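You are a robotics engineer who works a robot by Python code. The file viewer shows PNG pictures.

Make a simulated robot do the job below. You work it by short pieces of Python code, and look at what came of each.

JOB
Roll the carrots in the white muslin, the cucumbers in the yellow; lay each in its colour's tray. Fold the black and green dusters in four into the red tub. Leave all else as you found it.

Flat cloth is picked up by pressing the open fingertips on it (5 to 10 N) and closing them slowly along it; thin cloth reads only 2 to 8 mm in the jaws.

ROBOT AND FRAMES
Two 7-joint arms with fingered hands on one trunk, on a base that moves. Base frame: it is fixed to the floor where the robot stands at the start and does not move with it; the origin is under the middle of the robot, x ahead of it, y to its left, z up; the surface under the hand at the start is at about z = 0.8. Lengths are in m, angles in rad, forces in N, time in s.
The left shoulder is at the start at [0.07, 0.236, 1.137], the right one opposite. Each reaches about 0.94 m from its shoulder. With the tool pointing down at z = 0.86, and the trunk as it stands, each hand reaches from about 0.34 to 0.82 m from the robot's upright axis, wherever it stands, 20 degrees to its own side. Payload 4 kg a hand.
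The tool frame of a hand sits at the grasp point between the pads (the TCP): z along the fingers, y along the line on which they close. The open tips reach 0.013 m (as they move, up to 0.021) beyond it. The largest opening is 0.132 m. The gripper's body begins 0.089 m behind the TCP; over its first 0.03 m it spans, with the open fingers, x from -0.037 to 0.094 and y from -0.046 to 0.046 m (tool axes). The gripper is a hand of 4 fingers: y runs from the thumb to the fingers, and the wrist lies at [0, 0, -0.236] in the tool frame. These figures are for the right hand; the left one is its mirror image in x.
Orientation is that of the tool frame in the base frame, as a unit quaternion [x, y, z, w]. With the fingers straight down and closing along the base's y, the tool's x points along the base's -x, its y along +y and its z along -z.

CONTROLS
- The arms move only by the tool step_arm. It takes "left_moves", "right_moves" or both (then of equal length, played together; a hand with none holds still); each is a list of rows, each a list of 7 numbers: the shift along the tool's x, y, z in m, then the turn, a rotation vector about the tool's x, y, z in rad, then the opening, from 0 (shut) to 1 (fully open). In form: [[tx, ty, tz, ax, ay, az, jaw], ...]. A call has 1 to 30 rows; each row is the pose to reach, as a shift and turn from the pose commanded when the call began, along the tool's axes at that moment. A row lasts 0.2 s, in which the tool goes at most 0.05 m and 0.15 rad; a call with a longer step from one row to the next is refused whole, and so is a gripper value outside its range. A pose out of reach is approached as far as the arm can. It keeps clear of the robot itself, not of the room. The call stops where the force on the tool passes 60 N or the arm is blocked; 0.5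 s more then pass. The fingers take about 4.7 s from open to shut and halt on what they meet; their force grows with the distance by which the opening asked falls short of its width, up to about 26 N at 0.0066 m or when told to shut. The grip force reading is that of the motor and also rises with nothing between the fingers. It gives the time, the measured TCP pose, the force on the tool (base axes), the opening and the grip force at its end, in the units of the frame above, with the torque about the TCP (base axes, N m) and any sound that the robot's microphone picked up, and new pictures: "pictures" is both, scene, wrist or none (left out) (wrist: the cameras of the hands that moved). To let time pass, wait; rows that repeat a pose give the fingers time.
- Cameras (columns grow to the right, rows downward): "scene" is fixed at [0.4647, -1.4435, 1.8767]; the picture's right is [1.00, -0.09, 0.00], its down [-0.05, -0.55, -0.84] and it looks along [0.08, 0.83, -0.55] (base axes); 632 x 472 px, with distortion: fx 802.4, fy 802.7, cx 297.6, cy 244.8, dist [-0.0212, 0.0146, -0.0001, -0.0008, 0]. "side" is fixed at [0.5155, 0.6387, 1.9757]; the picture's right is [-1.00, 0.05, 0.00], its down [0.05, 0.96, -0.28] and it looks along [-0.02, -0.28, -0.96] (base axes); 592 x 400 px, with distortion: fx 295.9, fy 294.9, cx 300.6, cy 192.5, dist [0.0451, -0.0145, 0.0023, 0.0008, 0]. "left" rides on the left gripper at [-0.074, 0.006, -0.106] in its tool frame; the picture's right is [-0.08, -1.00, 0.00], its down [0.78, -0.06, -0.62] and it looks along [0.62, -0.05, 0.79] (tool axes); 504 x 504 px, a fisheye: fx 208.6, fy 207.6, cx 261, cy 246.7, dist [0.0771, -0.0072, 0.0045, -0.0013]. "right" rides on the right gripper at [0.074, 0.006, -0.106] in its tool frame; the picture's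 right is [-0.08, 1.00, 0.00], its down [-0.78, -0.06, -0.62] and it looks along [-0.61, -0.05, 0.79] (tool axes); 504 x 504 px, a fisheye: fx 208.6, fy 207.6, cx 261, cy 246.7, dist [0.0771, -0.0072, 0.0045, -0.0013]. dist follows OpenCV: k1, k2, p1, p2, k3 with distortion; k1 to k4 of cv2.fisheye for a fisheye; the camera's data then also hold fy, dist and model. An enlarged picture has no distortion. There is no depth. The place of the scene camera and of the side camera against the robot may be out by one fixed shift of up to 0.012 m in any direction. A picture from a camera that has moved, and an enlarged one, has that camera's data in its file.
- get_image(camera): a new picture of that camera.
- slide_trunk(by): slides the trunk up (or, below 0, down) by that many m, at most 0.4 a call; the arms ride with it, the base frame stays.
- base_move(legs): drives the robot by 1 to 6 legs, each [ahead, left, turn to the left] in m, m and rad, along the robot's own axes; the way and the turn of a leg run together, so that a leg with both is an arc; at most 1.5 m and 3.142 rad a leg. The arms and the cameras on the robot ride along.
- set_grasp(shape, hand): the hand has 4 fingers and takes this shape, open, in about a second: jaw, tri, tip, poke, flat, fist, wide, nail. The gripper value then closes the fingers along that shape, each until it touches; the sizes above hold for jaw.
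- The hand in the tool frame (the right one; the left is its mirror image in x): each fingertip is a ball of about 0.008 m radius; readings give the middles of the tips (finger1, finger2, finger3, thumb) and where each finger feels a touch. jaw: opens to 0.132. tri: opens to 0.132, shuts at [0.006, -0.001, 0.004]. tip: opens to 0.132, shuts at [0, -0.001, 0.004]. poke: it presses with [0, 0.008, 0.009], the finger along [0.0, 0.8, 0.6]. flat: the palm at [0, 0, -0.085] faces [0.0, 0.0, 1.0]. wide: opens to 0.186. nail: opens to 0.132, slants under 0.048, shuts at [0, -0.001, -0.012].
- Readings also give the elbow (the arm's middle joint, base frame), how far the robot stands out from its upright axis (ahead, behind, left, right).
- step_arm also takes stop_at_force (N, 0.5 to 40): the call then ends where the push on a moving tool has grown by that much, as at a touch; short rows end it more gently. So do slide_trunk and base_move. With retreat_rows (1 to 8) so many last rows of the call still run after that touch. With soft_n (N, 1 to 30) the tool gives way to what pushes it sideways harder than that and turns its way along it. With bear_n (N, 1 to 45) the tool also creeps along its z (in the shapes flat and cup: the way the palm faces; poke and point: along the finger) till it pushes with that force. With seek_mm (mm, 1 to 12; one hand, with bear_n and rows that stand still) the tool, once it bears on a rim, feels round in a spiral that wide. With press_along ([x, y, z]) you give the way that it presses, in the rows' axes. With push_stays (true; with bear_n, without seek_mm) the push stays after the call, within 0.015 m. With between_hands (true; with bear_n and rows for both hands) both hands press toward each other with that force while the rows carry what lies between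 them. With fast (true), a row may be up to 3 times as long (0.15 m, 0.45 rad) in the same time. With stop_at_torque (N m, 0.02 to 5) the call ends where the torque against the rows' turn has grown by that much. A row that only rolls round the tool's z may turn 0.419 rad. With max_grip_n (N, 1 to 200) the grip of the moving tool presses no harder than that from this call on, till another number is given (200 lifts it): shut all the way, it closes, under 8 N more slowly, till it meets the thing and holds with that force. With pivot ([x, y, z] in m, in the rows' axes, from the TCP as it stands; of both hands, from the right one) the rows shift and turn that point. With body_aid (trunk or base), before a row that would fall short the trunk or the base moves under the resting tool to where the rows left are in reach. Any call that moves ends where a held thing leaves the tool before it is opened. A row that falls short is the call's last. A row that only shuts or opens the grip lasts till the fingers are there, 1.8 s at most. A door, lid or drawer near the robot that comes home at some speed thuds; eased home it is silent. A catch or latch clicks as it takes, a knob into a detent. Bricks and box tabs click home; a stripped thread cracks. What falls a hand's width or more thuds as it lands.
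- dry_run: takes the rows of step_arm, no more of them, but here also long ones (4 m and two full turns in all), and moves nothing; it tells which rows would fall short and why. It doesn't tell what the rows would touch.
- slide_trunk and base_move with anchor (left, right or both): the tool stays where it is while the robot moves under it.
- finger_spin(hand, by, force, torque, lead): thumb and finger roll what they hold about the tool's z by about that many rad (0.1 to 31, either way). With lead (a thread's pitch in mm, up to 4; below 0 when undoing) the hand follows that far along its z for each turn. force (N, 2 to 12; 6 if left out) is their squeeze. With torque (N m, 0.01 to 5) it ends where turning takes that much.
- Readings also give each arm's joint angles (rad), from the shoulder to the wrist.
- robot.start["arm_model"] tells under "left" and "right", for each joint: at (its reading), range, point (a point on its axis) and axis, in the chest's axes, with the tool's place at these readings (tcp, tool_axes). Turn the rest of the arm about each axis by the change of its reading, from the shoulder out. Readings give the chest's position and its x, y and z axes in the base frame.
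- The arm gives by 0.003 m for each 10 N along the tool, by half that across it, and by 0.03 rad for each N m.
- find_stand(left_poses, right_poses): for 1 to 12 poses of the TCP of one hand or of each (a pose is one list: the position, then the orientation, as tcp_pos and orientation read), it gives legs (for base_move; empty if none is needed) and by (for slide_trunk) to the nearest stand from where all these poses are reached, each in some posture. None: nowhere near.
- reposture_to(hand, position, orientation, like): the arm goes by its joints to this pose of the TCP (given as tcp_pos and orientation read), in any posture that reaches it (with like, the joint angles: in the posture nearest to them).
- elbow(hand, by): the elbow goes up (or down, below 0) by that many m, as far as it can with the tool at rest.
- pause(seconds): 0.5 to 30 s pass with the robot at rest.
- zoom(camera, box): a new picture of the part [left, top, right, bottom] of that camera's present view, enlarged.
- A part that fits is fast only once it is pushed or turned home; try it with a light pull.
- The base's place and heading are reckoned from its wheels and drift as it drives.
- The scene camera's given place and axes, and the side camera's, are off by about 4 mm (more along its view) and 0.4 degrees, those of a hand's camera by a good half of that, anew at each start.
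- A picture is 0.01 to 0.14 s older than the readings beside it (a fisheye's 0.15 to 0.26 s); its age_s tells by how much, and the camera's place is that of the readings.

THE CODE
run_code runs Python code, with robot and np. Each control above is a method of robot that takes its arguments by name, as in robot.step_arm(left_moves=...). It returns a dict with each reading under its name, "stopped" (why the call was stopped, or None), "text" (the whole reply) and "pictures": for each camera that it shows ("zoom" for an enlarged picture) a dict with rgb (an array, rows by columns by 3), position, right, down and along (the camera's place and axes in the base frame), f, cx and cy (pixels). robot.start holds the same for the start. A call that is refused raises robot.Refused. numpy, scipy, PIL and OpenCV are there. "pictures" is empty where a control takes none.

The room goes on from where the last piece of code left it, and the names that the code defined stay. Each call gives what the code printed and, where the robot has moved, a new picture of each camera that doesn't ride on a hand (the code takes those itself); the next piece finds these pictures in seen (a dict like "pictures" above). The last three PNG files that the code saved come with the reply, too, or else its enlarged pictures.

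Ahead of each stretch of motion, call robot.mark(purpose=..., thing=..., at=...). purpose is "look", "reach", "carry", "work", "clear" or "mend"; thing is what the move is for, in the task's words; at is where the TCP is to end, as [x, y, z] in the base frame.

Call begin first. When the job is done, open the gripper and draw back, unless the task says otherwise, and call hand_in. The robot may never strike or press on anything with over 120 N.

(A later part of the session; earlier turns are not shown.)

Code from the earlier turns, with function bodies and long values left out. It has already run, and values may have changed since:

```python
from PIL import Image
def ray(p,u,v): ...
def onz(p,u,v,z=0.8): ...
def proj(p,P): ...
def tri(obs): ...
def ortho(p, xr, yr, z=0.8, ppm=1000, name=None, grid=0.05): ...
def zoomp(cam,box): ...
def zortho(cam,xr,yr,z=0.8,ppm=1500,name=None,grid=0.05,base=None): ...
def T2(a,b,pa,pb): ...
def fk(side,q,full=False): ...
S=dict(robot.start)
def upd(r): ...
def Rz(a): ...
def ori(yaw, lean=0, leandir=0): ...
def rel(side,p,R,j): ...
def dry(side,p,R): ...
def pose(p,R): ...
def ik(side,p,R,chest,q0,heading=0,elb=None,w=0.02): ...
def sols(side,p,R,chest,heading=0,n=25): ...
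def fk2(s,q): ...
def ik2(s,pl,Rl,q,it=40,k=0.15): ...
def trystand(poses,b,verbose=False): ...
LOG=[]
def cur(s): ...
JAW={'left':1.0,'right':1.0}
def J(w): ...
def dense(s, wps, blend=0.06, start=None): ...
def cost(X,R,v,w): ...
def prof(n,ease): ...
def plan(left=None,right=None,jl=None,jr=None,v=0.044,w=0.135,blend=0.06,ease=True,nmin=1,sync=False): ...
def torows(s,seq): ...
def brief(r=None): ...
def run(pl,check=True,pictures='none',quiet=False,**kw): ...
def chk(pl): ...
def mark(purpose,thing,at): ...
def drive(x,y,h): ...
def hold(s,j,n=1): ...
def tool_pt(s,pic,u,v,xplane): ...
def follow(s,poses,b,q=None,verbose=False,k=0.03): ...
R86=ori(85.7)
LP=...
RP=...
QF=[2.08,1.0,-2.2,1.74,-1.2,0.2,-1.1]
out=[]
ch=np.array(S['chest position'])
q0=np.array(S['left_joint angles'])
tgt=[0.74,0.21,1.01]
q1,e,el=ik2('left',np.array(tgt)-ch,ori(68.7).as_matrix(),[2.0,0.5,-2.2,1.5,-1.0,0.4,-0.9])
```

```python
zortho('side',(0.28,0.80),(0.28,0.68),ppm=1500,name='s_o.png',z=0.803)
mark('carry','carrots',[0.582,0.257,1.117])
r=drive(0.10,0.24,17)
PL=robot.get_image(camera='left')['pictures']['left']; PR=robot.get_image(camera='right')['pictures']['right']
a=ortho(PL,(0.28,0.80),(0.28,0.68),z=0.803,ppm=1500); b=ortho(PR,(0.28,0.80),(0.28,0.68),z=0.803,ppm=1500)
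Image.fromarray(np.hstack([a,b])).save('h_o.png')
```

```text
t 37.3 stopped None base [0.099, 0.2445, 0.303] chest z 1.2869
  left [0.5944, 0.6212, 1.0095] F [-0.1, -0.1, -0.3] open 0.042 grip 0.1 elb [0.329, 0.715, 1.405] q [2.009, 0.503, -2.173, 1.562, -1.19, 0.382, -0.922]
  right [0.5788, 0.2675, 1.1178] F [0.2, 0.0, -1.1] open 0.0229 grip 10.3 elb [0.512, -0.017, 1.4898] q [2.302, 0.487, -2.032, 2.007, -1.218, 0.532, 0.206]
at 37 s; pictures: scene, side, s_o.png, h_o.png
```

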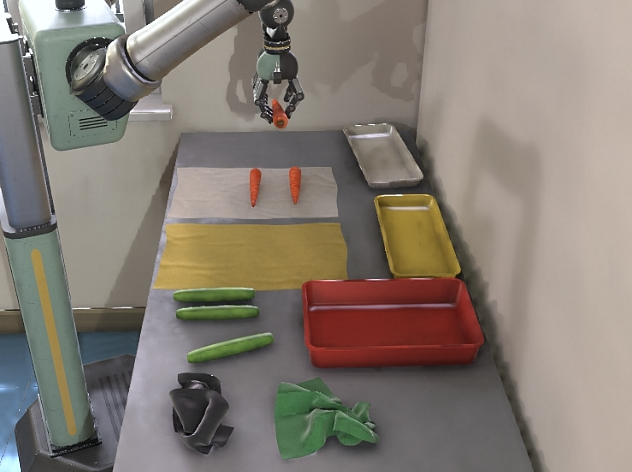

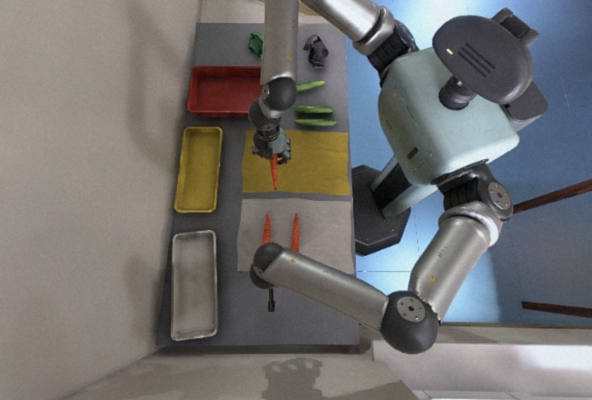

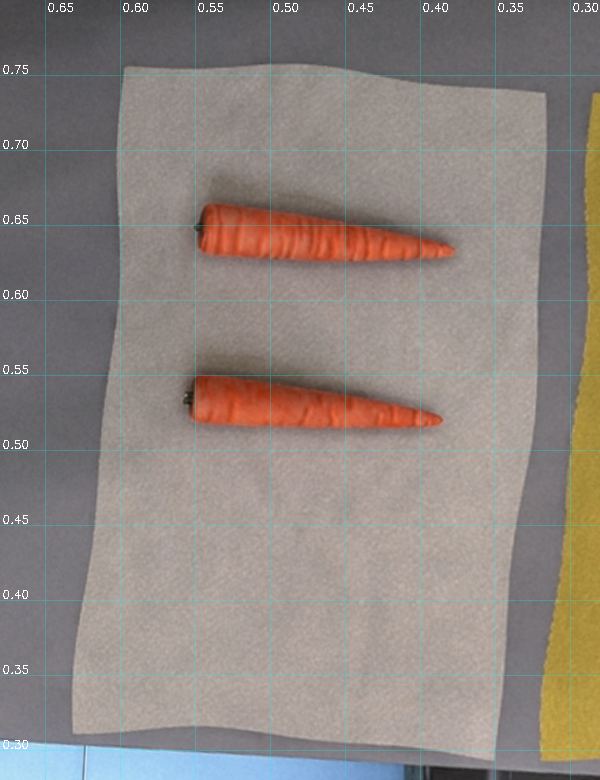

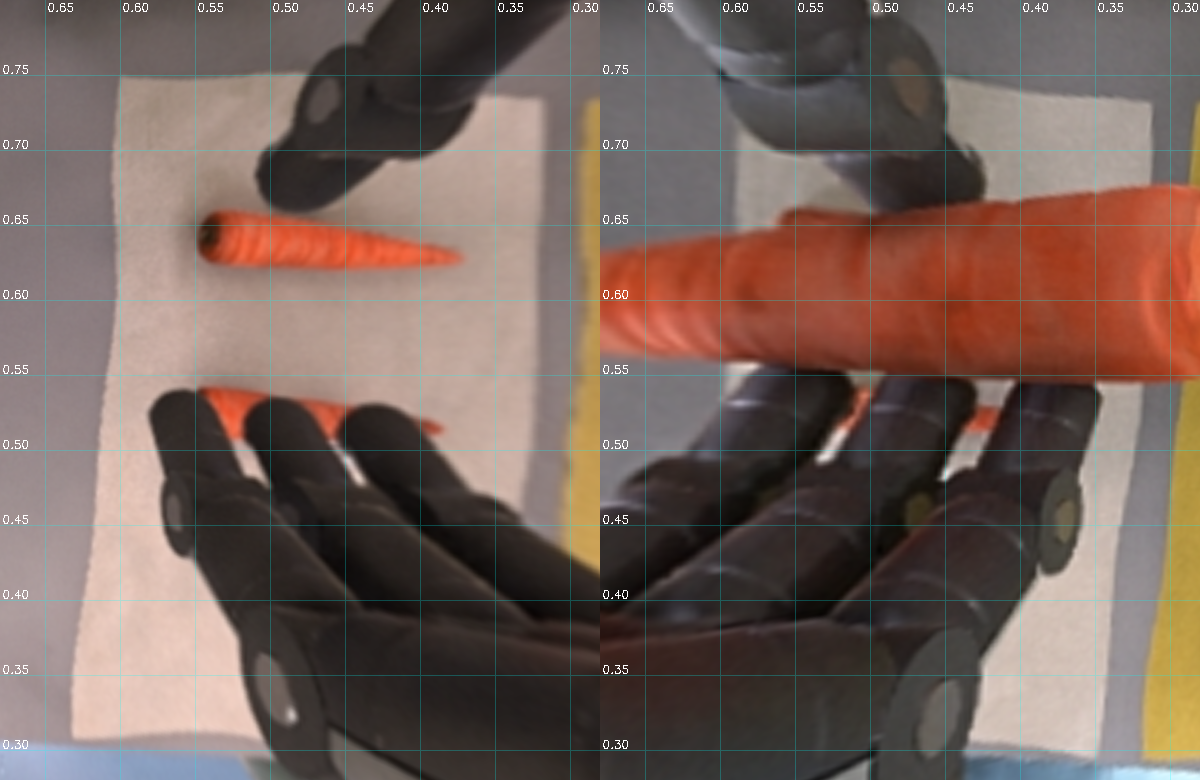

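```python
mark('carry','carrots',[0.579,0.44,0.821])
pl=plan(right=[([0.579,0.44,0.90],ori(85.5)),([0.579,0.44,0.821],None)],left=[([0.69,0.59,0.90],R86)],jl=J(0.04),blend=0.05)
r=run(pl,pictures='wrist')
Image.fromarray(np.hstack([r['pictures']['left']['rgb'],r['pictures']['right']['rgb']])).save('hands.png')
ortho(r['pictures']['left'],(0.5,0.80),(0.36,0.66),z=0.803,ppm=2000,grid=0.02,name='h_o.png');
```

```text
t 40.5 stopped None base [0.099, 0.2445, 0.301] chest z 1.2867
  left [0.6915, 0.5884, 0.9004] F [0.0, -0.2, 0.3] open 0.0404 grip 0.1 elb [0.4131, 0.6239, 1.3121] q [1.695, 0.166, -2.21, 0.974, -1.101, 0.435, -1.073]
  right [0.5789, 0.44, 0.8212] F [0.3, 0.0, -0.9] open 0.0229 grip 10.2 elb [0.544, 0.2001, 1.2929] q [1.644, -0.101, -2.227, 1.339, -0.932, 0.213, 0.298]
at 41 s; pictures: scene, side, hands.png, h_o.png
```

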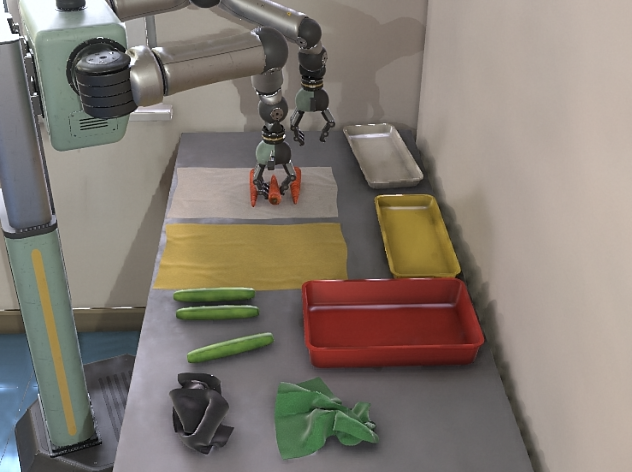

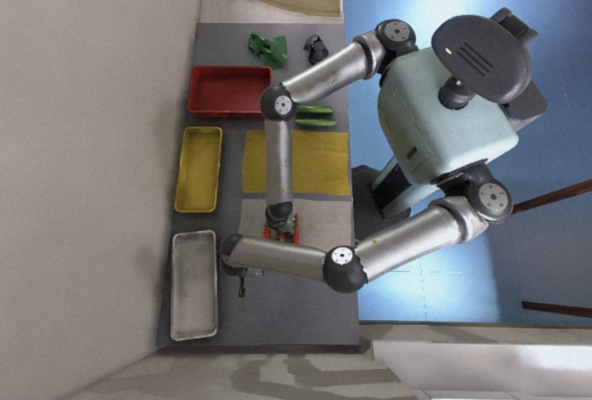

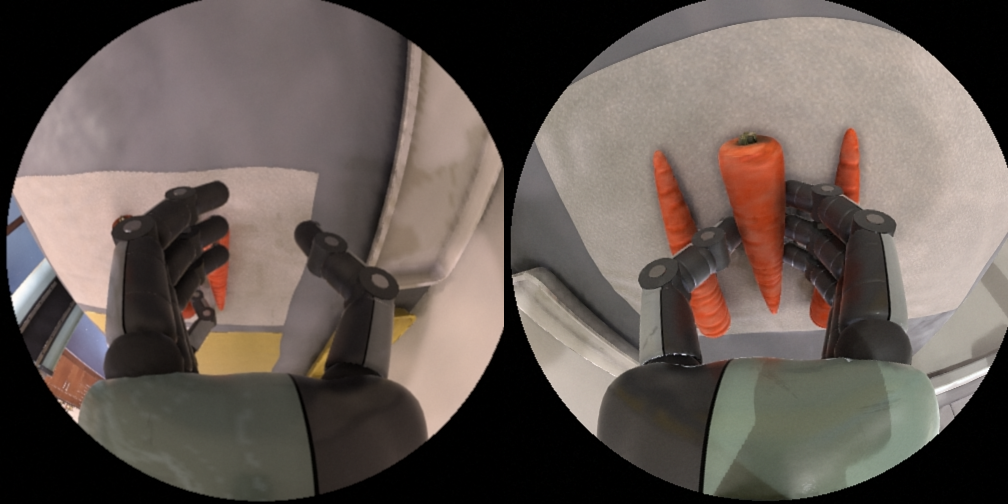

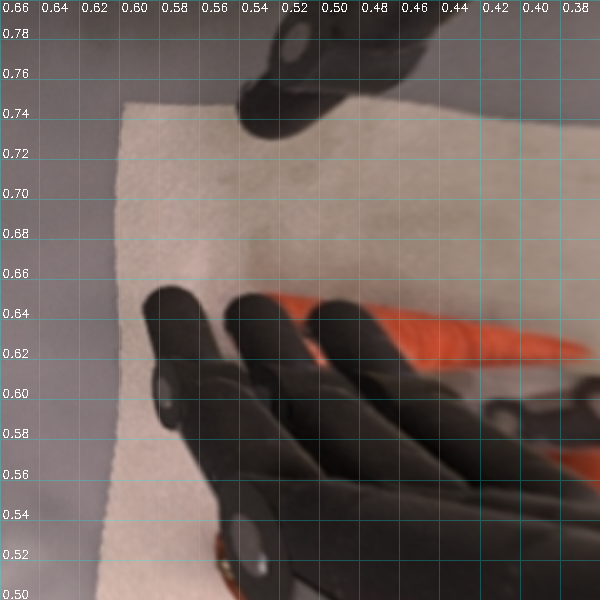

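```python
p,R=cur('right')
mark('clear','carrots',[0.579,0.44,0.87])
r=run({'right':[(p-[0,0,0.002],R,J(0.029)),(p-[0,0,0.002],R,J(0.036))]},quiet=True,check=False)
mark('reach','white muslin',[0.70,0.372,0.83])
pl=plan(right=[([0.579,0.44,0.875],None),([0.695,0.372,0.875],R86),([0.70,0.372,0.83],None)],left=[([0.711,0.552,0.86],R86),([0.711,0.55,0.83],None)],jl=J(0.04),jr=lambda f:J(0.036 if f<0.4 else 0.04),blend=0.03,v=0.035)
r=run(pl,pictures='wrist')
def hands(r=None,name='hands.png'):
    P={s:(r['pictures'][s] if r and s in r['pictures'] else robot.get_image(camera=s)['pictures'][s]) for s in('left','right')}
    Image.fromarray(np.hstack([P['left']['rgb'],P['right']['rgb']])).resize((1512,756),Image.BICUBIC).save(name); return P
PW=hands(r)
a=ortho(PW['left'],(0.6,0.80),(0.42,0.66),z=0.803,ppm=2500,grid=0.02); b=ortho(PW['right'],(0.6,0.80),(0.26,0.5),z=0.803,ppm=2500,grid=0.02)
Image.fromarray(np.hstack([a,b])).save('h_o.png')
```

```text
t 44.7 stopped None base [0.099, 0.2444, 0.301] chest z 1.2863
  left [0.7097, 0.55, 0.8307] F [0.1, 0.1, 0.3] open 0.0404 grip 0.1 elb [0.43, 0.5651, 1.246] q [1.51, -0.012, -2.225, 0.672, -1.075, 0.45, -1.134]
  right [0.6997, 0.372, 0.8299] F [-0.1, 0.4, -0.2] open 0.0394 grip 0.0 elb [0.5651, 0.15, 1.282] q [1.613, 0.054, -2.225, 1.115, -0.979, 0.304, -0.045]
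at 45 s; pictures: scene, side, hands.png, h_o.png
```

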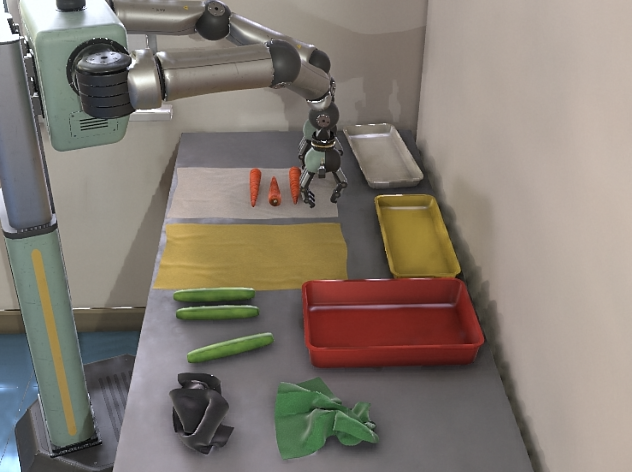

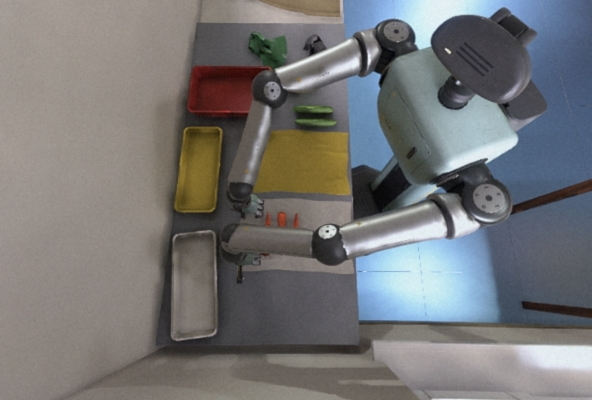

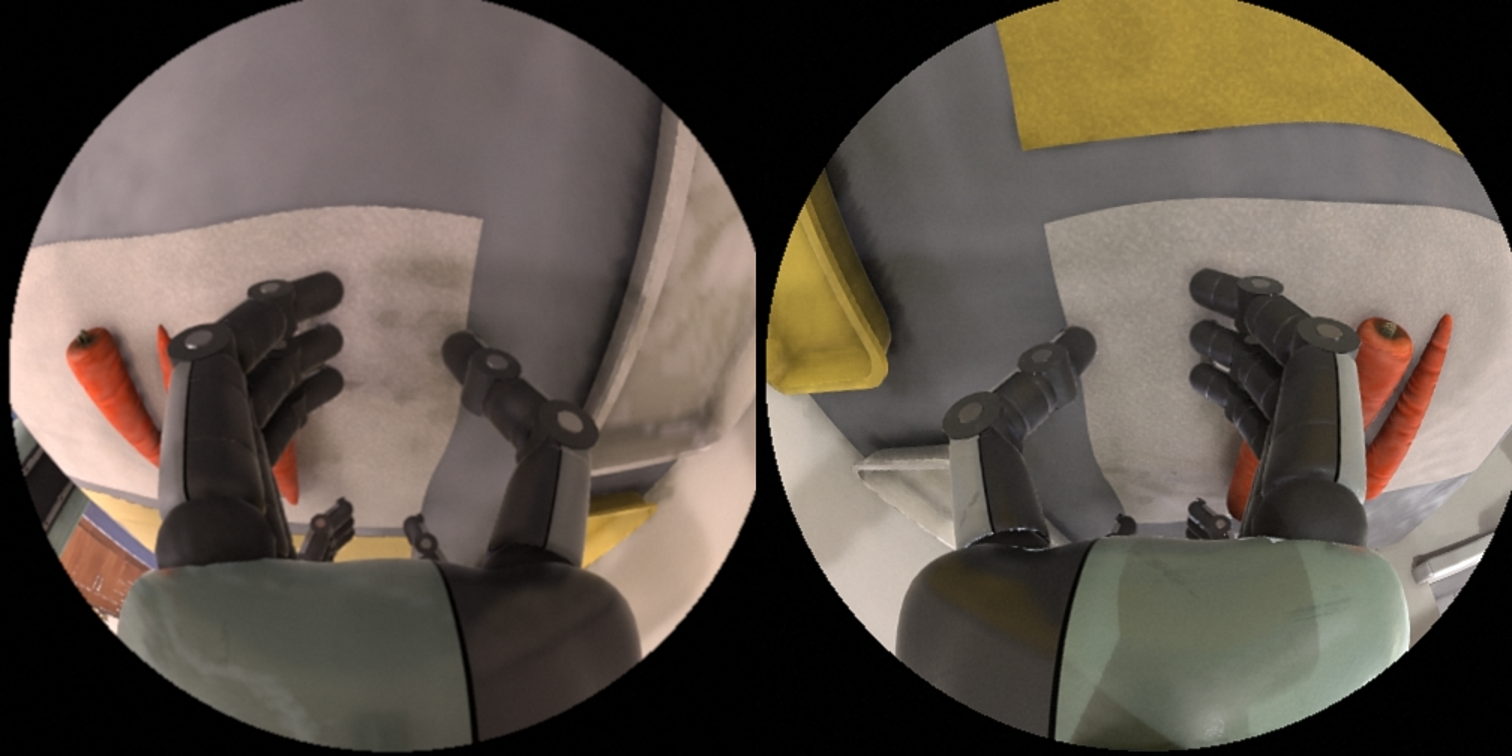

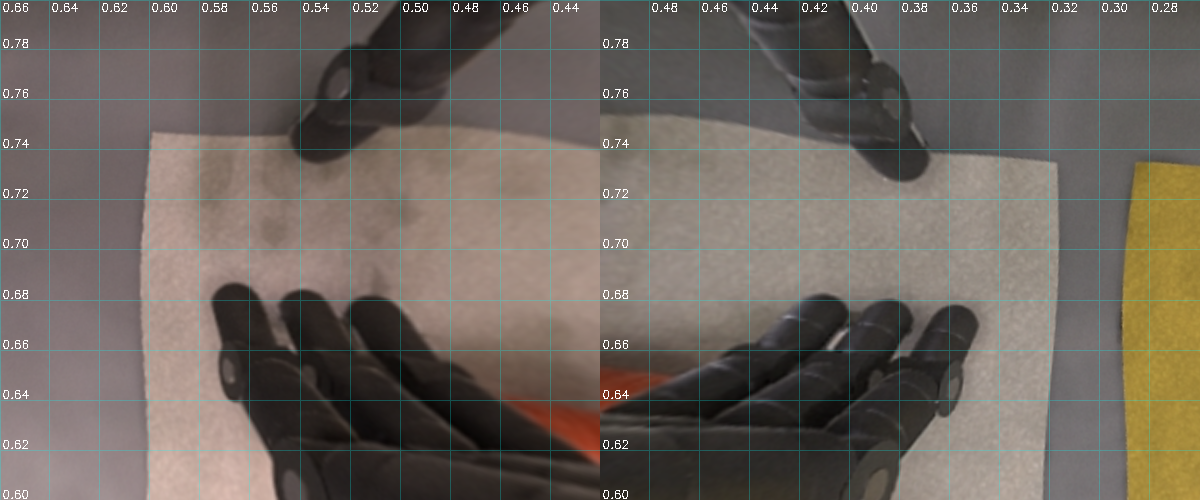

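```python
def pinch(sides,w0=0.04,dz=0.008,bear=7,nstill=5,step=0.005,grip=22,shift=None,tilt=-0.02):
    args={}
    n=int(np.ceil(w0/step))
    for s in sides:
        d=dz[s] if isinstance(dz,dict) else dz
        sh=(shift or {}).get(s,0.0)
        rows=[[0,0,d,tilt,0,0,J(w0)]]*nstill
        rows=rows+[[0,sh*(k+1)/n,d,tilt,0,0,J(w0*(1-(k+1)/n))] for k in range(n)]+[[0,sh,d,tilt,0,0,0.0]]
        args[s+'_moves']=[list(map(float,x)) for x in rows]; JAW[s]=0.0
    r=upd(robot.step_arm(bear_n=bear,max_grip_n=grip,pictures='wrist',**args)); LOG.append(r['text']); brief(); return r
mark('reach','white muslin',[0.70,0.372,0.817])
r=pinch(['left','right']); print(r['text']); PW=hands(r)
```

```text
t 49.4 stopped None base [0.099, 0.2444, 0.301] chest z 1.2864
  left [0.7105, 0.55, 0.8125] F [0.8, -0.7, 7.6] open 0.0036 grip 21.9 elb [0.432, 0.5369, 1.2221] q [1.445, -0.096, -2.327, 0.501, -1.052, 0.564, -1.161]
  right [0.7007, 0.372, 0.8165] F [0.9, 0.0, 6.9] open 0.0019 grip 21.9 elb [0.5632, 0.156, 1.2691] q [1.576, 0.035, -2.238, 1.049, -0.969, 0.332, -0.075]
time: 49.4
left_tcp_pos: [0.7105, 0.55, 0.8125]
left_orientation: [-0.679, 0.734, 0.006, -0.007]
left_ft_force: [0.8, -0.7, 7.6]
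left_mean force: [-0.2, -0.06, 5.95]
left_ft_torque: [0.0, 0.1, 0.0]
left_opening: 0.0036
left_gripper_force: 21.9
left_shape: jaw
left_fingertips: [[-0.0232, -0.001, 0.0013], [-0.0003, 0.0124, 0.0042], [0.0233, 0.0018, 0.0007], [0.0, -0.0048, 0.0]]
left_touch: [-, [0.0047, 0.0101, 0.0131], -, -]
left_joint angles: [1.445, -0.096, -2.327, 0.501, -1.052, 0.564, -1.161]
left_elbow: [0.432, 0.5369, 1.2221]
right_tcp_pos: [0.7007, 0.372, 0.8165]
right_orientation: [-0.679, 0.734, 0.007, -0.003]
right_ft_force: [0.9, 0.0, 6.9]
right_mean force: [-0.22, -0.15, 6.33]
right_ft_torque: [0.04, -0.03, -0.01]
right_opening: 0.0019
right_gripper_force: 21.9
right_shape: jaw
right_fingertips: [[0.0236, -0.0008, 0.0011], [0.0003, 0.0103, 0.004], [-0.0226, -0.002, 0.0], [-0.0009, -0.001, -0.0009]]
right_joint angles: [1.576, 0.035, -2.238, 1.049, -0.969, 0.332, -0.075]
right_elbow: [0.5632, 0.156, 1.2691]
left joints allow a turn about the tool's z of: [2.094, -4.189]
right joints allow a turn about the tool's z of: [3.491, -3.142]
trunk travel left (down, up): [-0.766, 0.174]
robot x, y, heading: [0.099, 0.2444, 0.301]
stands out: [0.74, 0.29, 0.3, 0.31]
chest position: [0.1008, 0.2439, 1.2864]
chest axes: [[0.9535, 0.3013, -0.0034], [-0.3013, 0.9535, 0.0003], [0.0034, 0.0008, 1.0]]
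at 49 s; pictures: scene, side, hands.png
```

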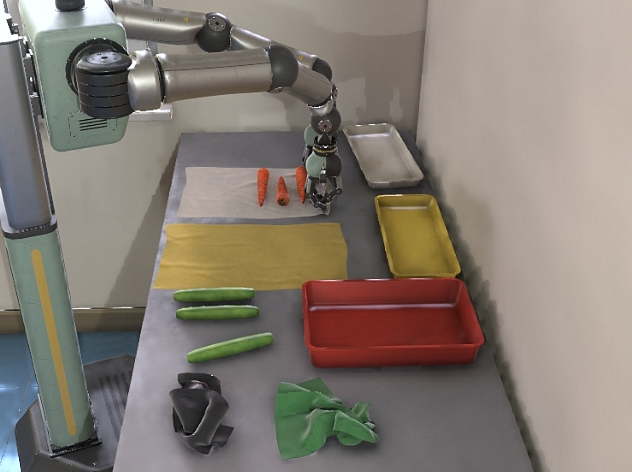

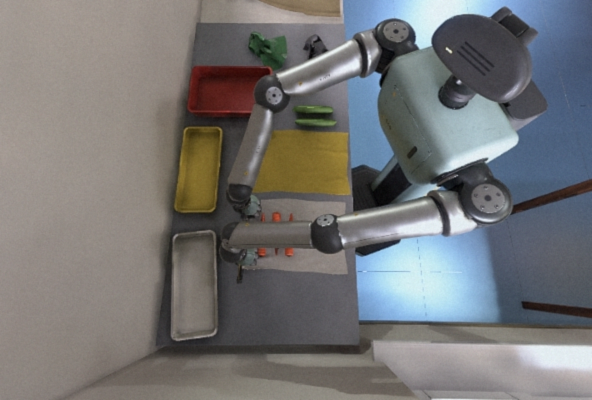

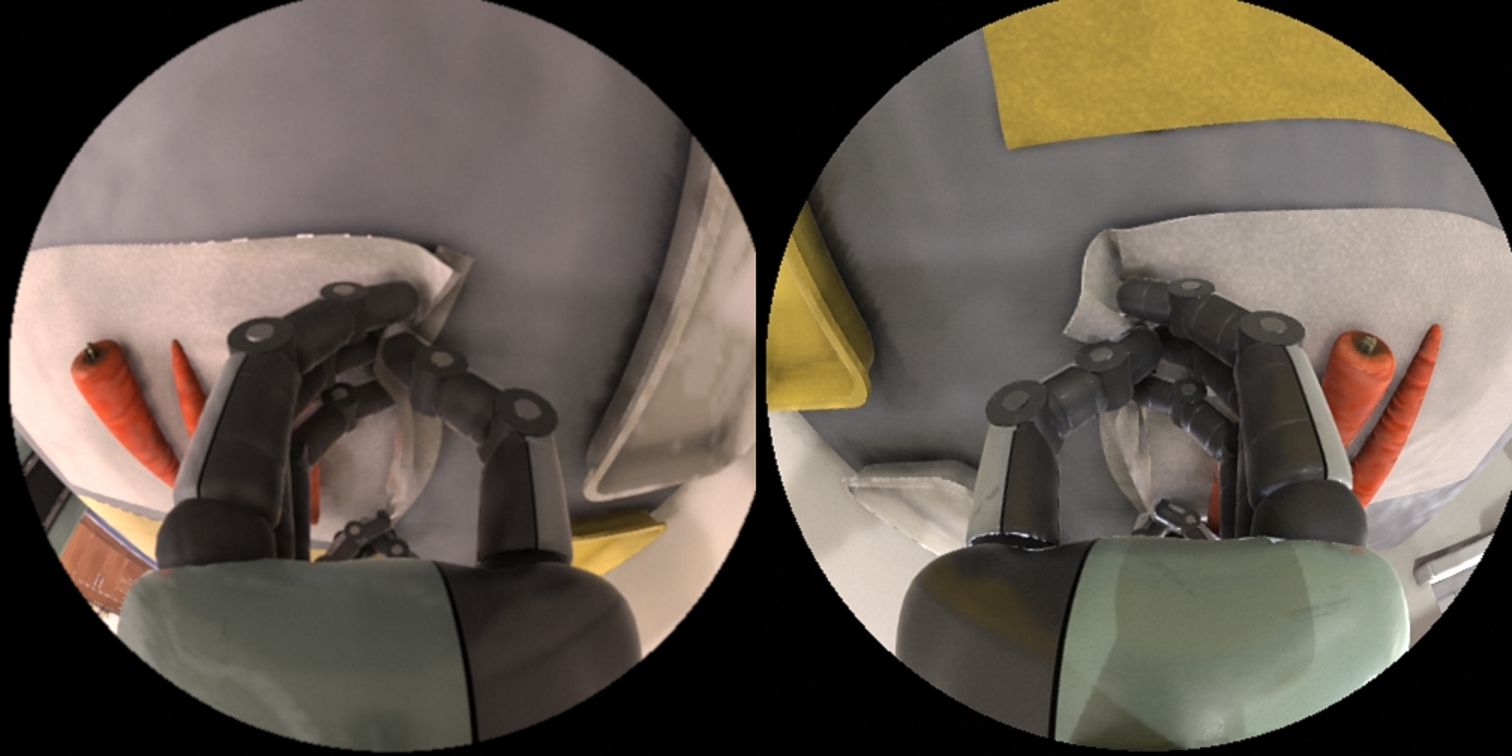

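```python
UW=np.array([np.cos(np.radians(-4.3)),np.sin(np.radians(-4.3)),0])
def both(offs,R=None,**kw):
    # offs: list of (du, z) from the present places
    w={}
    for s in('left','right'):
        p,_=cur(s); w[s]=[(np.r_[(p+UW*du)[:2],z],R) for du,z in offs]
    return plan(left=w['left'],right=w['right'],sync=True,**kw)
mark('work','white muslin',[0.65,0.376,0.88])
r=run(both([(-0.008,0.86),(-0.055,0.88)],R86,v=0.022,blend=0.03),pictures='wrist'); PW=hands(r)
z=zoomp('scene',[200,120,380,250])
```

```text
t 50.4 stopped stopped in row 4 (right hand): the held thing left the tool; the commanded pose is now the measured one base [0.0989, 0.2445, 0.301] chest z 1.2864
  left [0.6908, 0.5529, 0.8571] F [-0.3, 0.0, 0.1] open 0.0001 grip 21.9 elb [0.4219, 0.6021, 1.2741] q [1.581, 0.101, -2.135, 0.89, -1.122, 0.349, -1.089]
  right [0.6817, 0.3737, 0.8586] F [0.0, -0.2, -0.2] open 0.0 grip 21.7 elb [0.5682, 0.1381, 1.3019] q [1.665, 0.093, -2.173, 1.227, -1.03, 0.283, -0.003]
at 51 s; pictures: scene, side, hands.png
```

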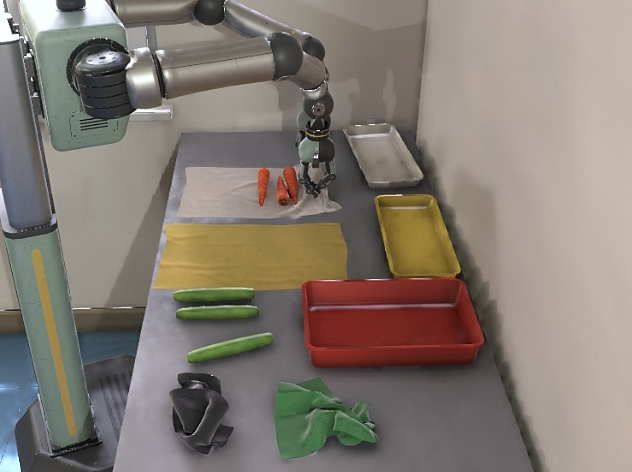

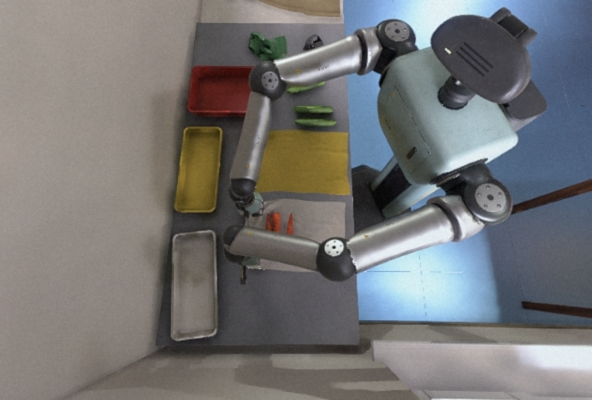

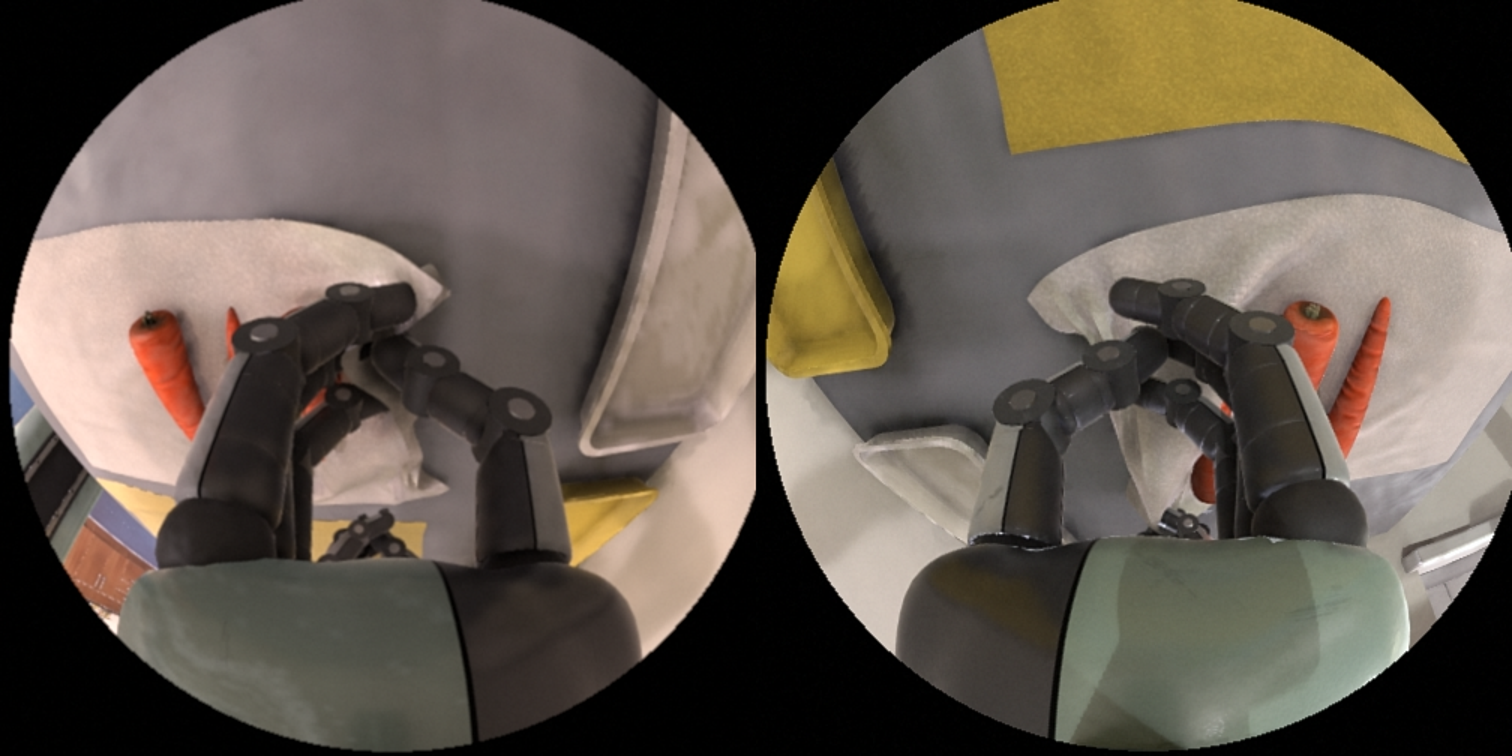

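```python
print(LOG[-1])
z1=zoomp('scene',[250,150,360,232]); z2=zoomp('left',[170,140,340,360]); z3=zoomp('right',[170,140,340,360])
Image.fromarray(z1['rgb']).resize((1264,944),Image.BICUBIC).save('a.png')
Image.fromarray(np.hstack([z2['rgb'],z3['rgb']])).resize((1512,756),Image.BICUBIC).save('b.png')
```

```text
time: 50.4
left_tcp_pos: [0.6908, 0.5529, 0.8571]
left_orientation: [-0.679, 0.734, 0.002, 0.0]
left_ft_force: [-0.3, 0.0, 0.1]
left_ft_torque: [-0.01, -0.03, 0.0]
left_opening: 0.0001
left_gripper_force: 21.9
left_shape: jaw
left_fingertips: [[-0.0231, -0.0037, -0.0001], [-0.0002, 0.0142, 0.0057], [0.0232, -0.0014, 0.0007], [-0.0003, -0.0014, -0.0012]]
left_joint angles: [1.581, 0.101, -2.135, 0.89, -1.122, 0.349, -1.089]
left_elbow: [0.4219, 0.6021, 1.2741]
right_tcp_pos: [0.6817, 0.3737, 0.8586]
right_orientation: [-0.679, 0.734, 0.003, -0.002]
right_ft_force: [0.0, -0.2, -0.2]
right_ft_torque: [0.04, 0.01, -0.01]
right_opening: 0.0
right_gripper_force: 21.7
right_shape: jaw
right_fingertips: [[0.0231, -0.0039, 0.0007], [0.0002, 0.0123, 0.0067], [-0.0229, -0.004, 0.0005], [-0.0006, 0.003, -0.0011]]
right_joint angles: [1.665, 0.093, -2.173, 1.227, -1.03, 0.283, -0.003]
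right_elbow: [0.5682, 0.1381, 1.3019]
left joints allow a turn about the tool's z of: [2.269, -4.363]
right joints allow a turn about the tool's z of: [3.316, -3.142]
trunk travel left (down, up): [-0.766, 0.174]
robot x, y, heading: [0.0989, 0.2445, 0.301]
stands out: [0.72, 0.29, 0.33, 0.32]
chest position: [0.1007, 0.2454, 1.2864]
chest axes: [[0.9535, 0.3013, -0.0038], [-0.3013, 0.9535, -0.0008], [0.0034, 0.0019, 1.0]]
stopped in row 4 (right hand): the held thing left the tool; the commanded pose is now the measured one
at 51 s; pictures: a.png, b.png
```

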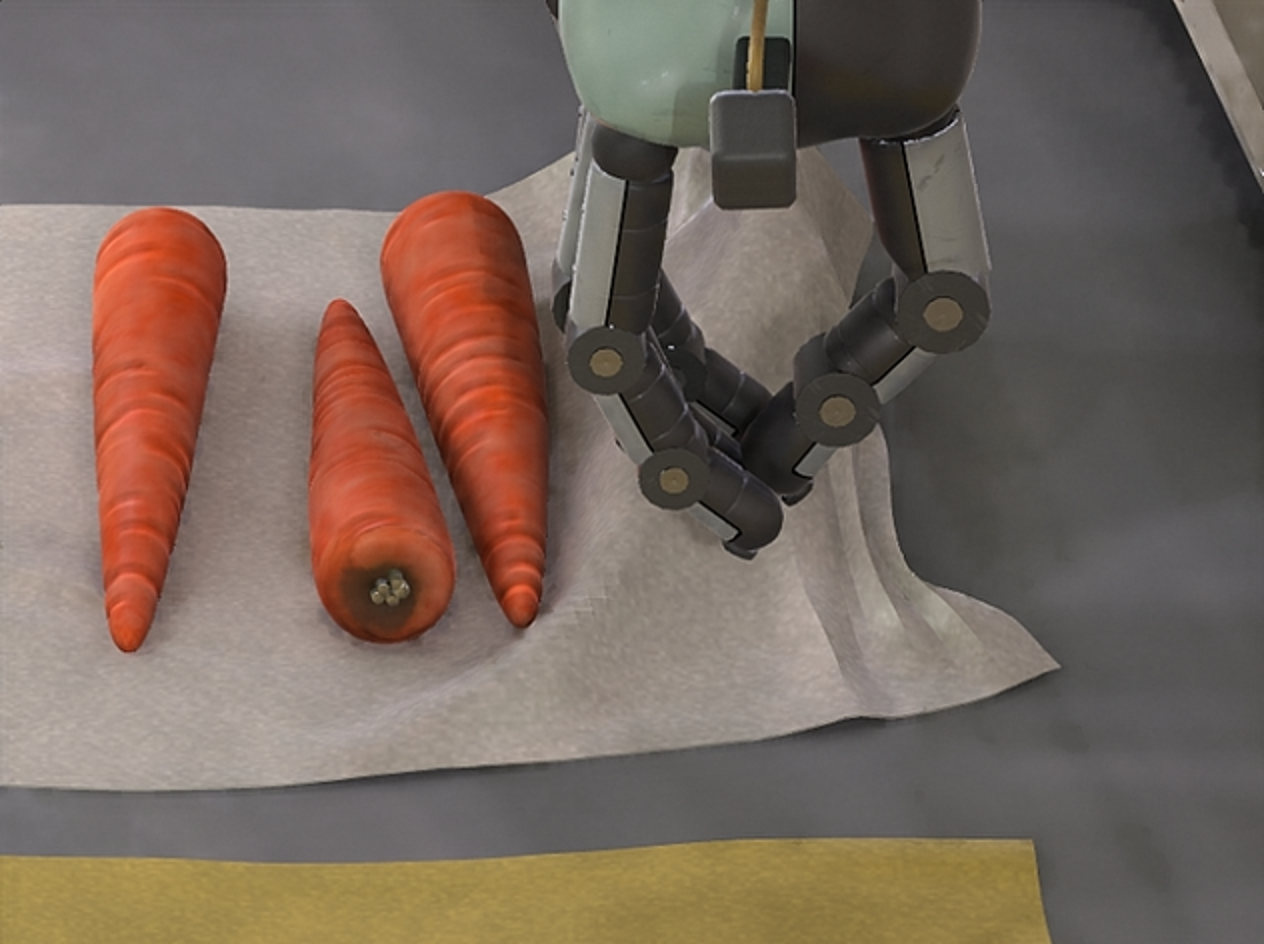

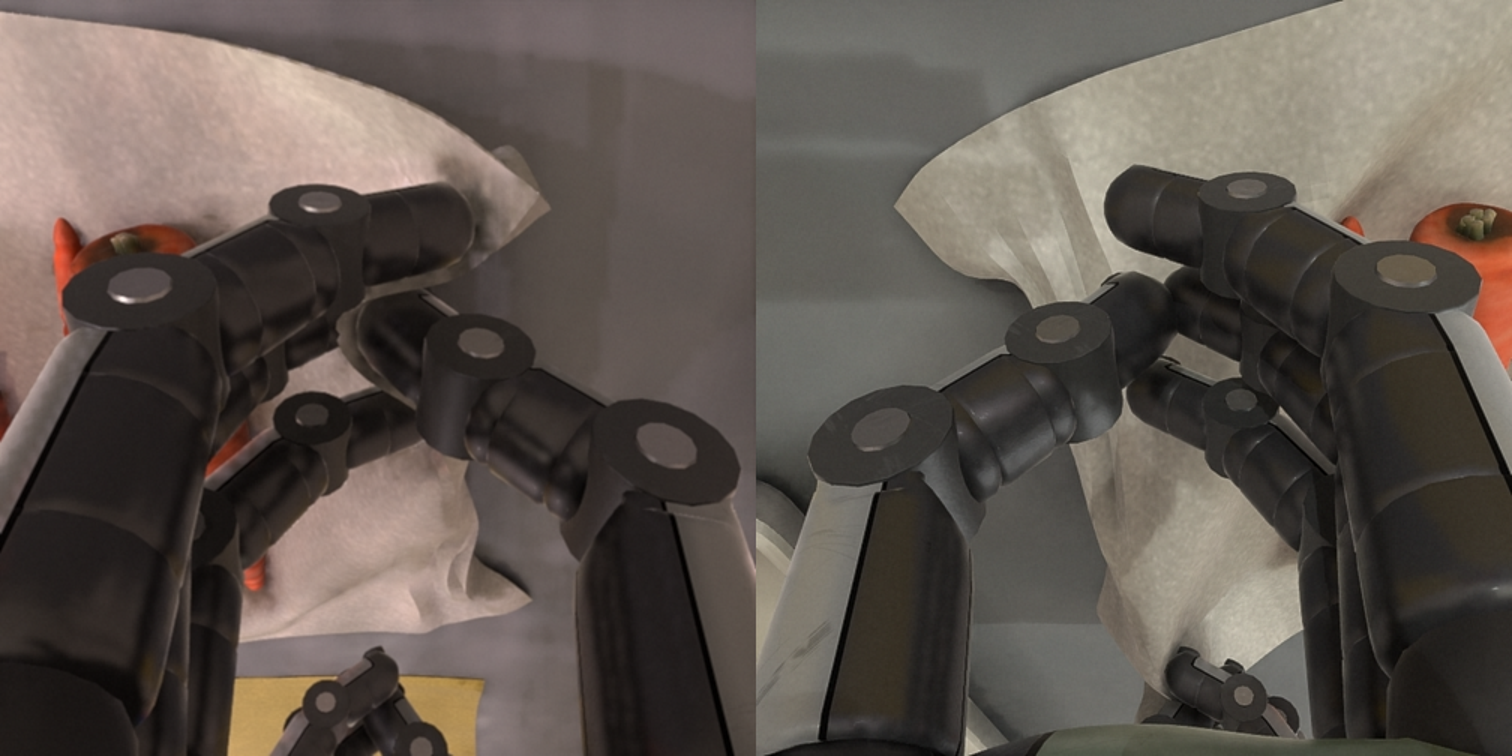

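```python
PW={s:robot.get_image(camera=s)['pictures'][s] for s in('left','right')}
a=ortho(PW['right'],(0.56,0.80),(0.26,0.5),z=0.805,ppm=2500,grid=0.02); b=ortho(z1,(0.56,0.80),(0.26,0.5),z=0.805,ppm=2500,grid=0.02)
Image.fromarray(np.hstack([a,b])).save('h_o.png')
```

```text
at 51 s; pictures: h_o.png
```

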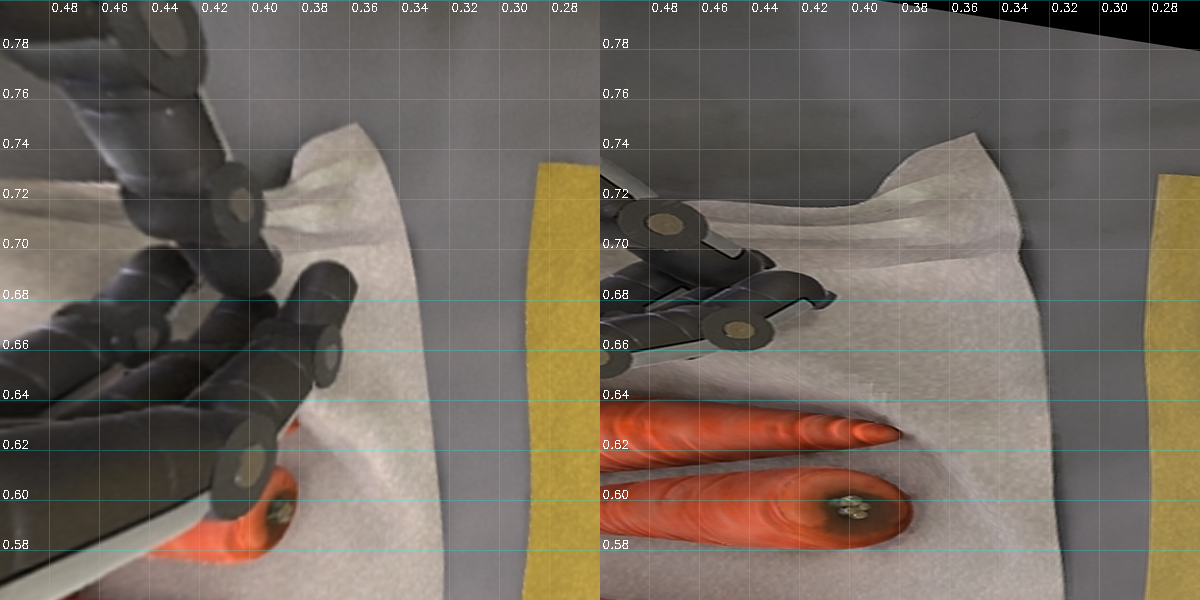

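```python
mark('mend','white muslin',[0.703,0.367,0.817])
r=run(plan(right=[([0.703,0.367,0.832],R86)],jr=J(0.05),v=0.006,ease=False,nmin=9),quiet=True)
r=pinch(['right'],w0=0.05,dz=0.012,nstill=3,grip=9); PW=hands(r)
print(S['right_fingertips'],S.get('right_touch'))
z1=zoomp('scene',[250,150,360,232]); Image.fromarray(z1['rgb']).resize((1264,944),Image.BICUBIC).save('a.png')
```

```text
t 57.2 stopped None base [0.099, 0.2445, 0.301] chest z 1.2864
  left [0.6913, 0.5522, 0.8574] F [-0.2, -0.2, -0.1] open 0.0 grip 22.2 elb [0.422, 0.601, 1.2731] q [1.581, 0.098, -2.136, 0.883, -1.124, 0.354, -1.093]
  right [0.7028, 0.3674, 0.8157] F [-1.4, 0.2, 8.3] open 0.0109 grip 8.6 elb [0.564, 0.1529, 1.2672] q [1.569, 0.045, -2.227, 1.04, -0.983, 0.333, -0.098]
[[0.0231, 0.0096, 0.0025], [-0.0005, 0.0101, 0.0039], [-0.0229, 0.0091, 0.003], [0.0006, -0.0079, 0.0]] [[0.0234, 0.0144, 0.003], [0.0004, 0.0133, 0.0032], [-0.0227, 0.0115, 0.004], [0.001, -0.0135, 0.0029]]
at 57 s; pictures: scene, side, hands.png, a.png
```

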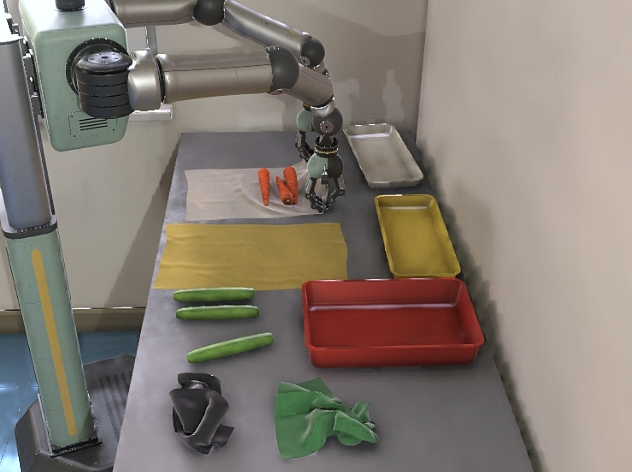

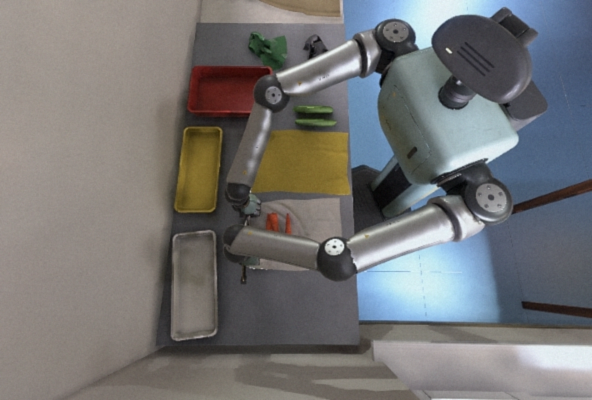

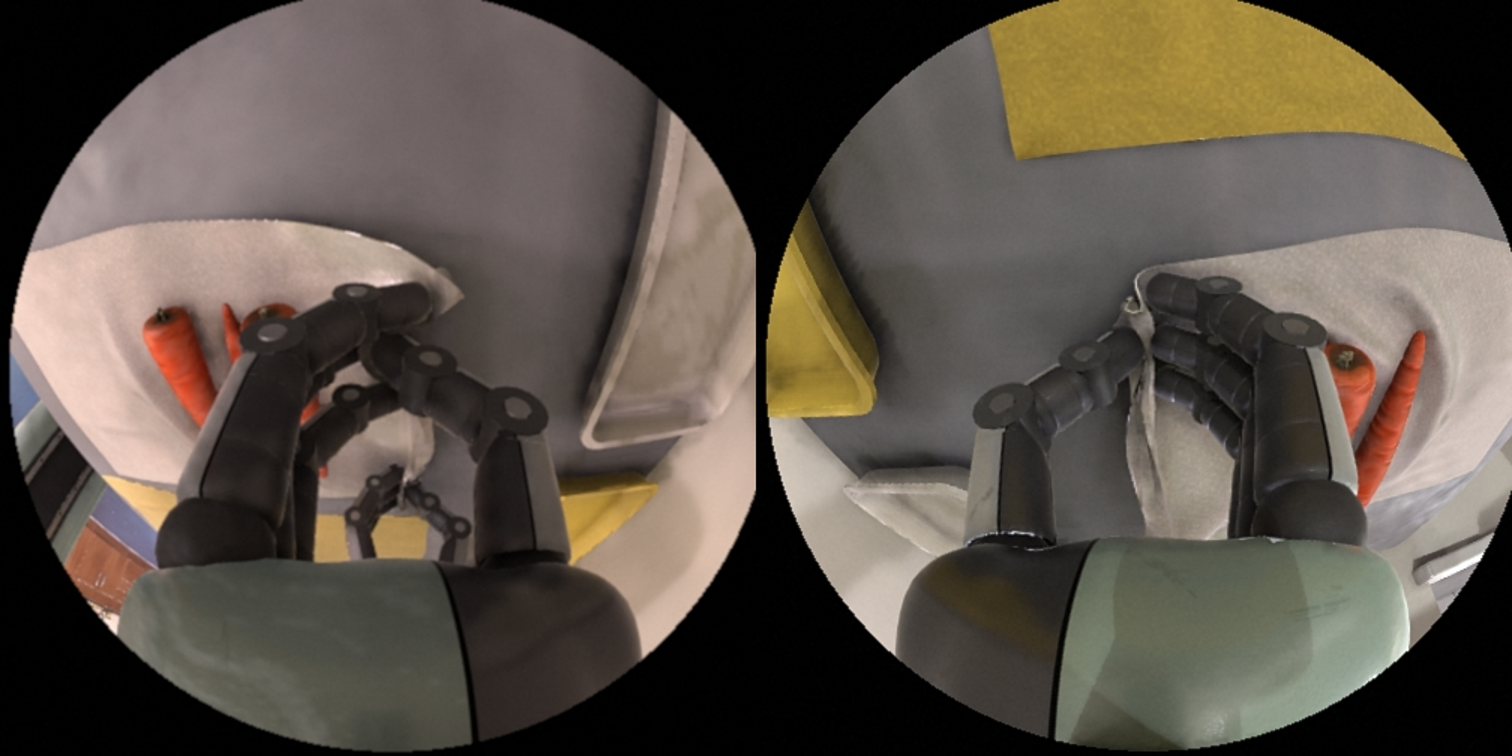

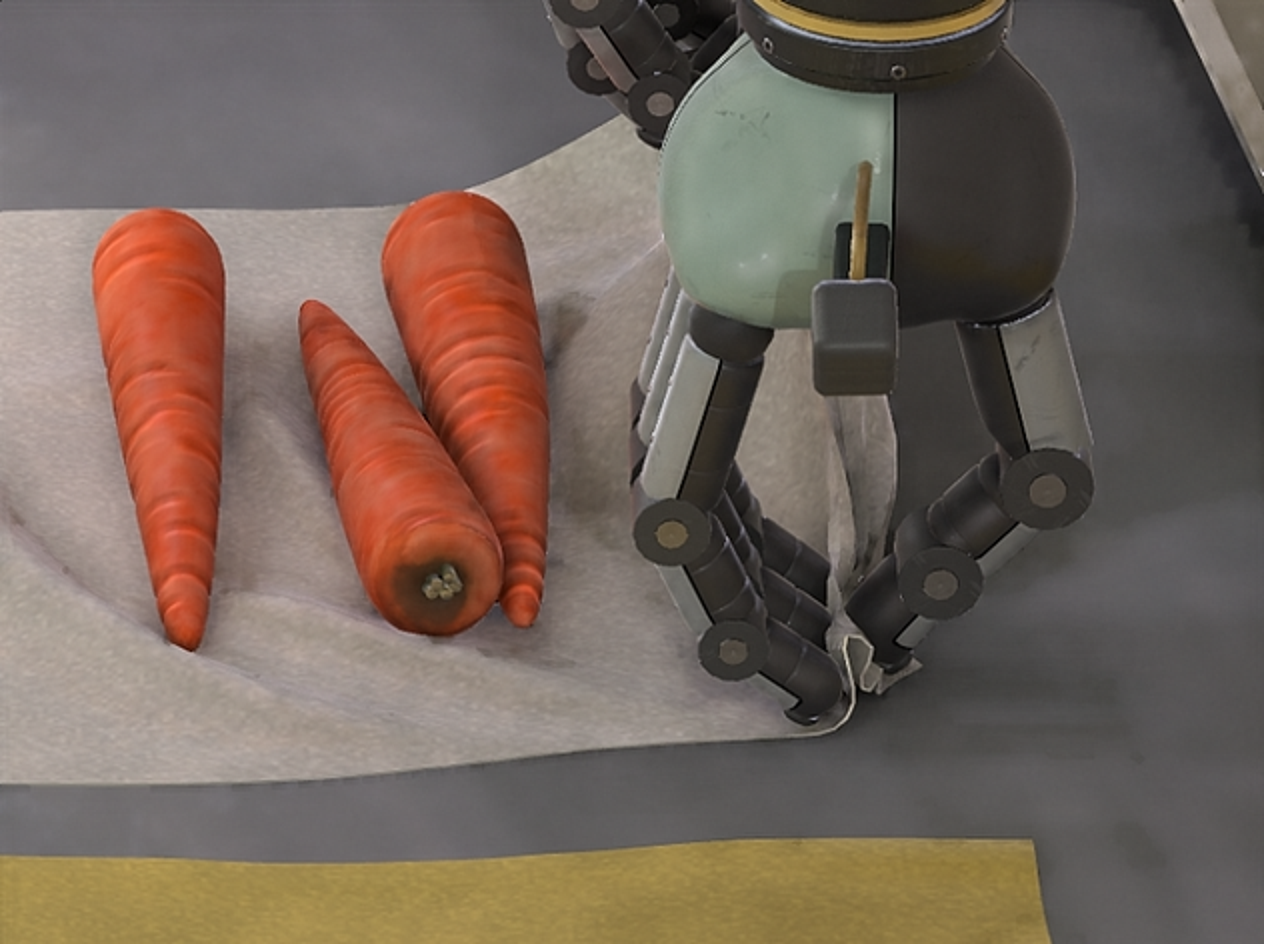

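```python
mark('work','white muslin',[0.535,0.38,0.853])
pl=plan(left=[([0.685,0.552,0.865],R86),([0.62,0.555,0.882],None),([0.565,0.558,0.868],None),([0.53,0.56,0.856],None)],
        right=[([0.693,0.368,0.858],R86),([0.622,0.373,0.875],None),([0.568,0.377,0.864],None),([0.535,0.38,0.853],None)],sync=True,v=0.022,blend=0.03)
r=run(pl,pictures='wrist'); PW=hands(r)
z1=zoomp('scene',[215,140,335,230]); Image.fromarray(z1['rgb']).resize((1264,944),Image.BICUBIC).save('a.png')
```

```text
t 60.4 stopped None base [0.099, 0.2445, 0.301] chest z 1.2868
  left [0.5317, 0.5594, 0.8554] F [-0.2, 0.1, 0.2] open 0.0 grip 21.7 elb [0.342, 0.732, 1.292] q [1.632, 0.546, -2.039, 1.737, -1.134, -0.024, -0.777]
  right [0.5357, 0.378, 0.8493] F [0.3, 0.0, -0.4] open 0.0046 grip 8.8 elb [0.5708, 0.1309, 1.2973] q [1.642, 0.12, -2.063, 1.693, -1.087, 0.01, 0.37]
at 61 s; pictures: scene, side, hands.png, a.png
```

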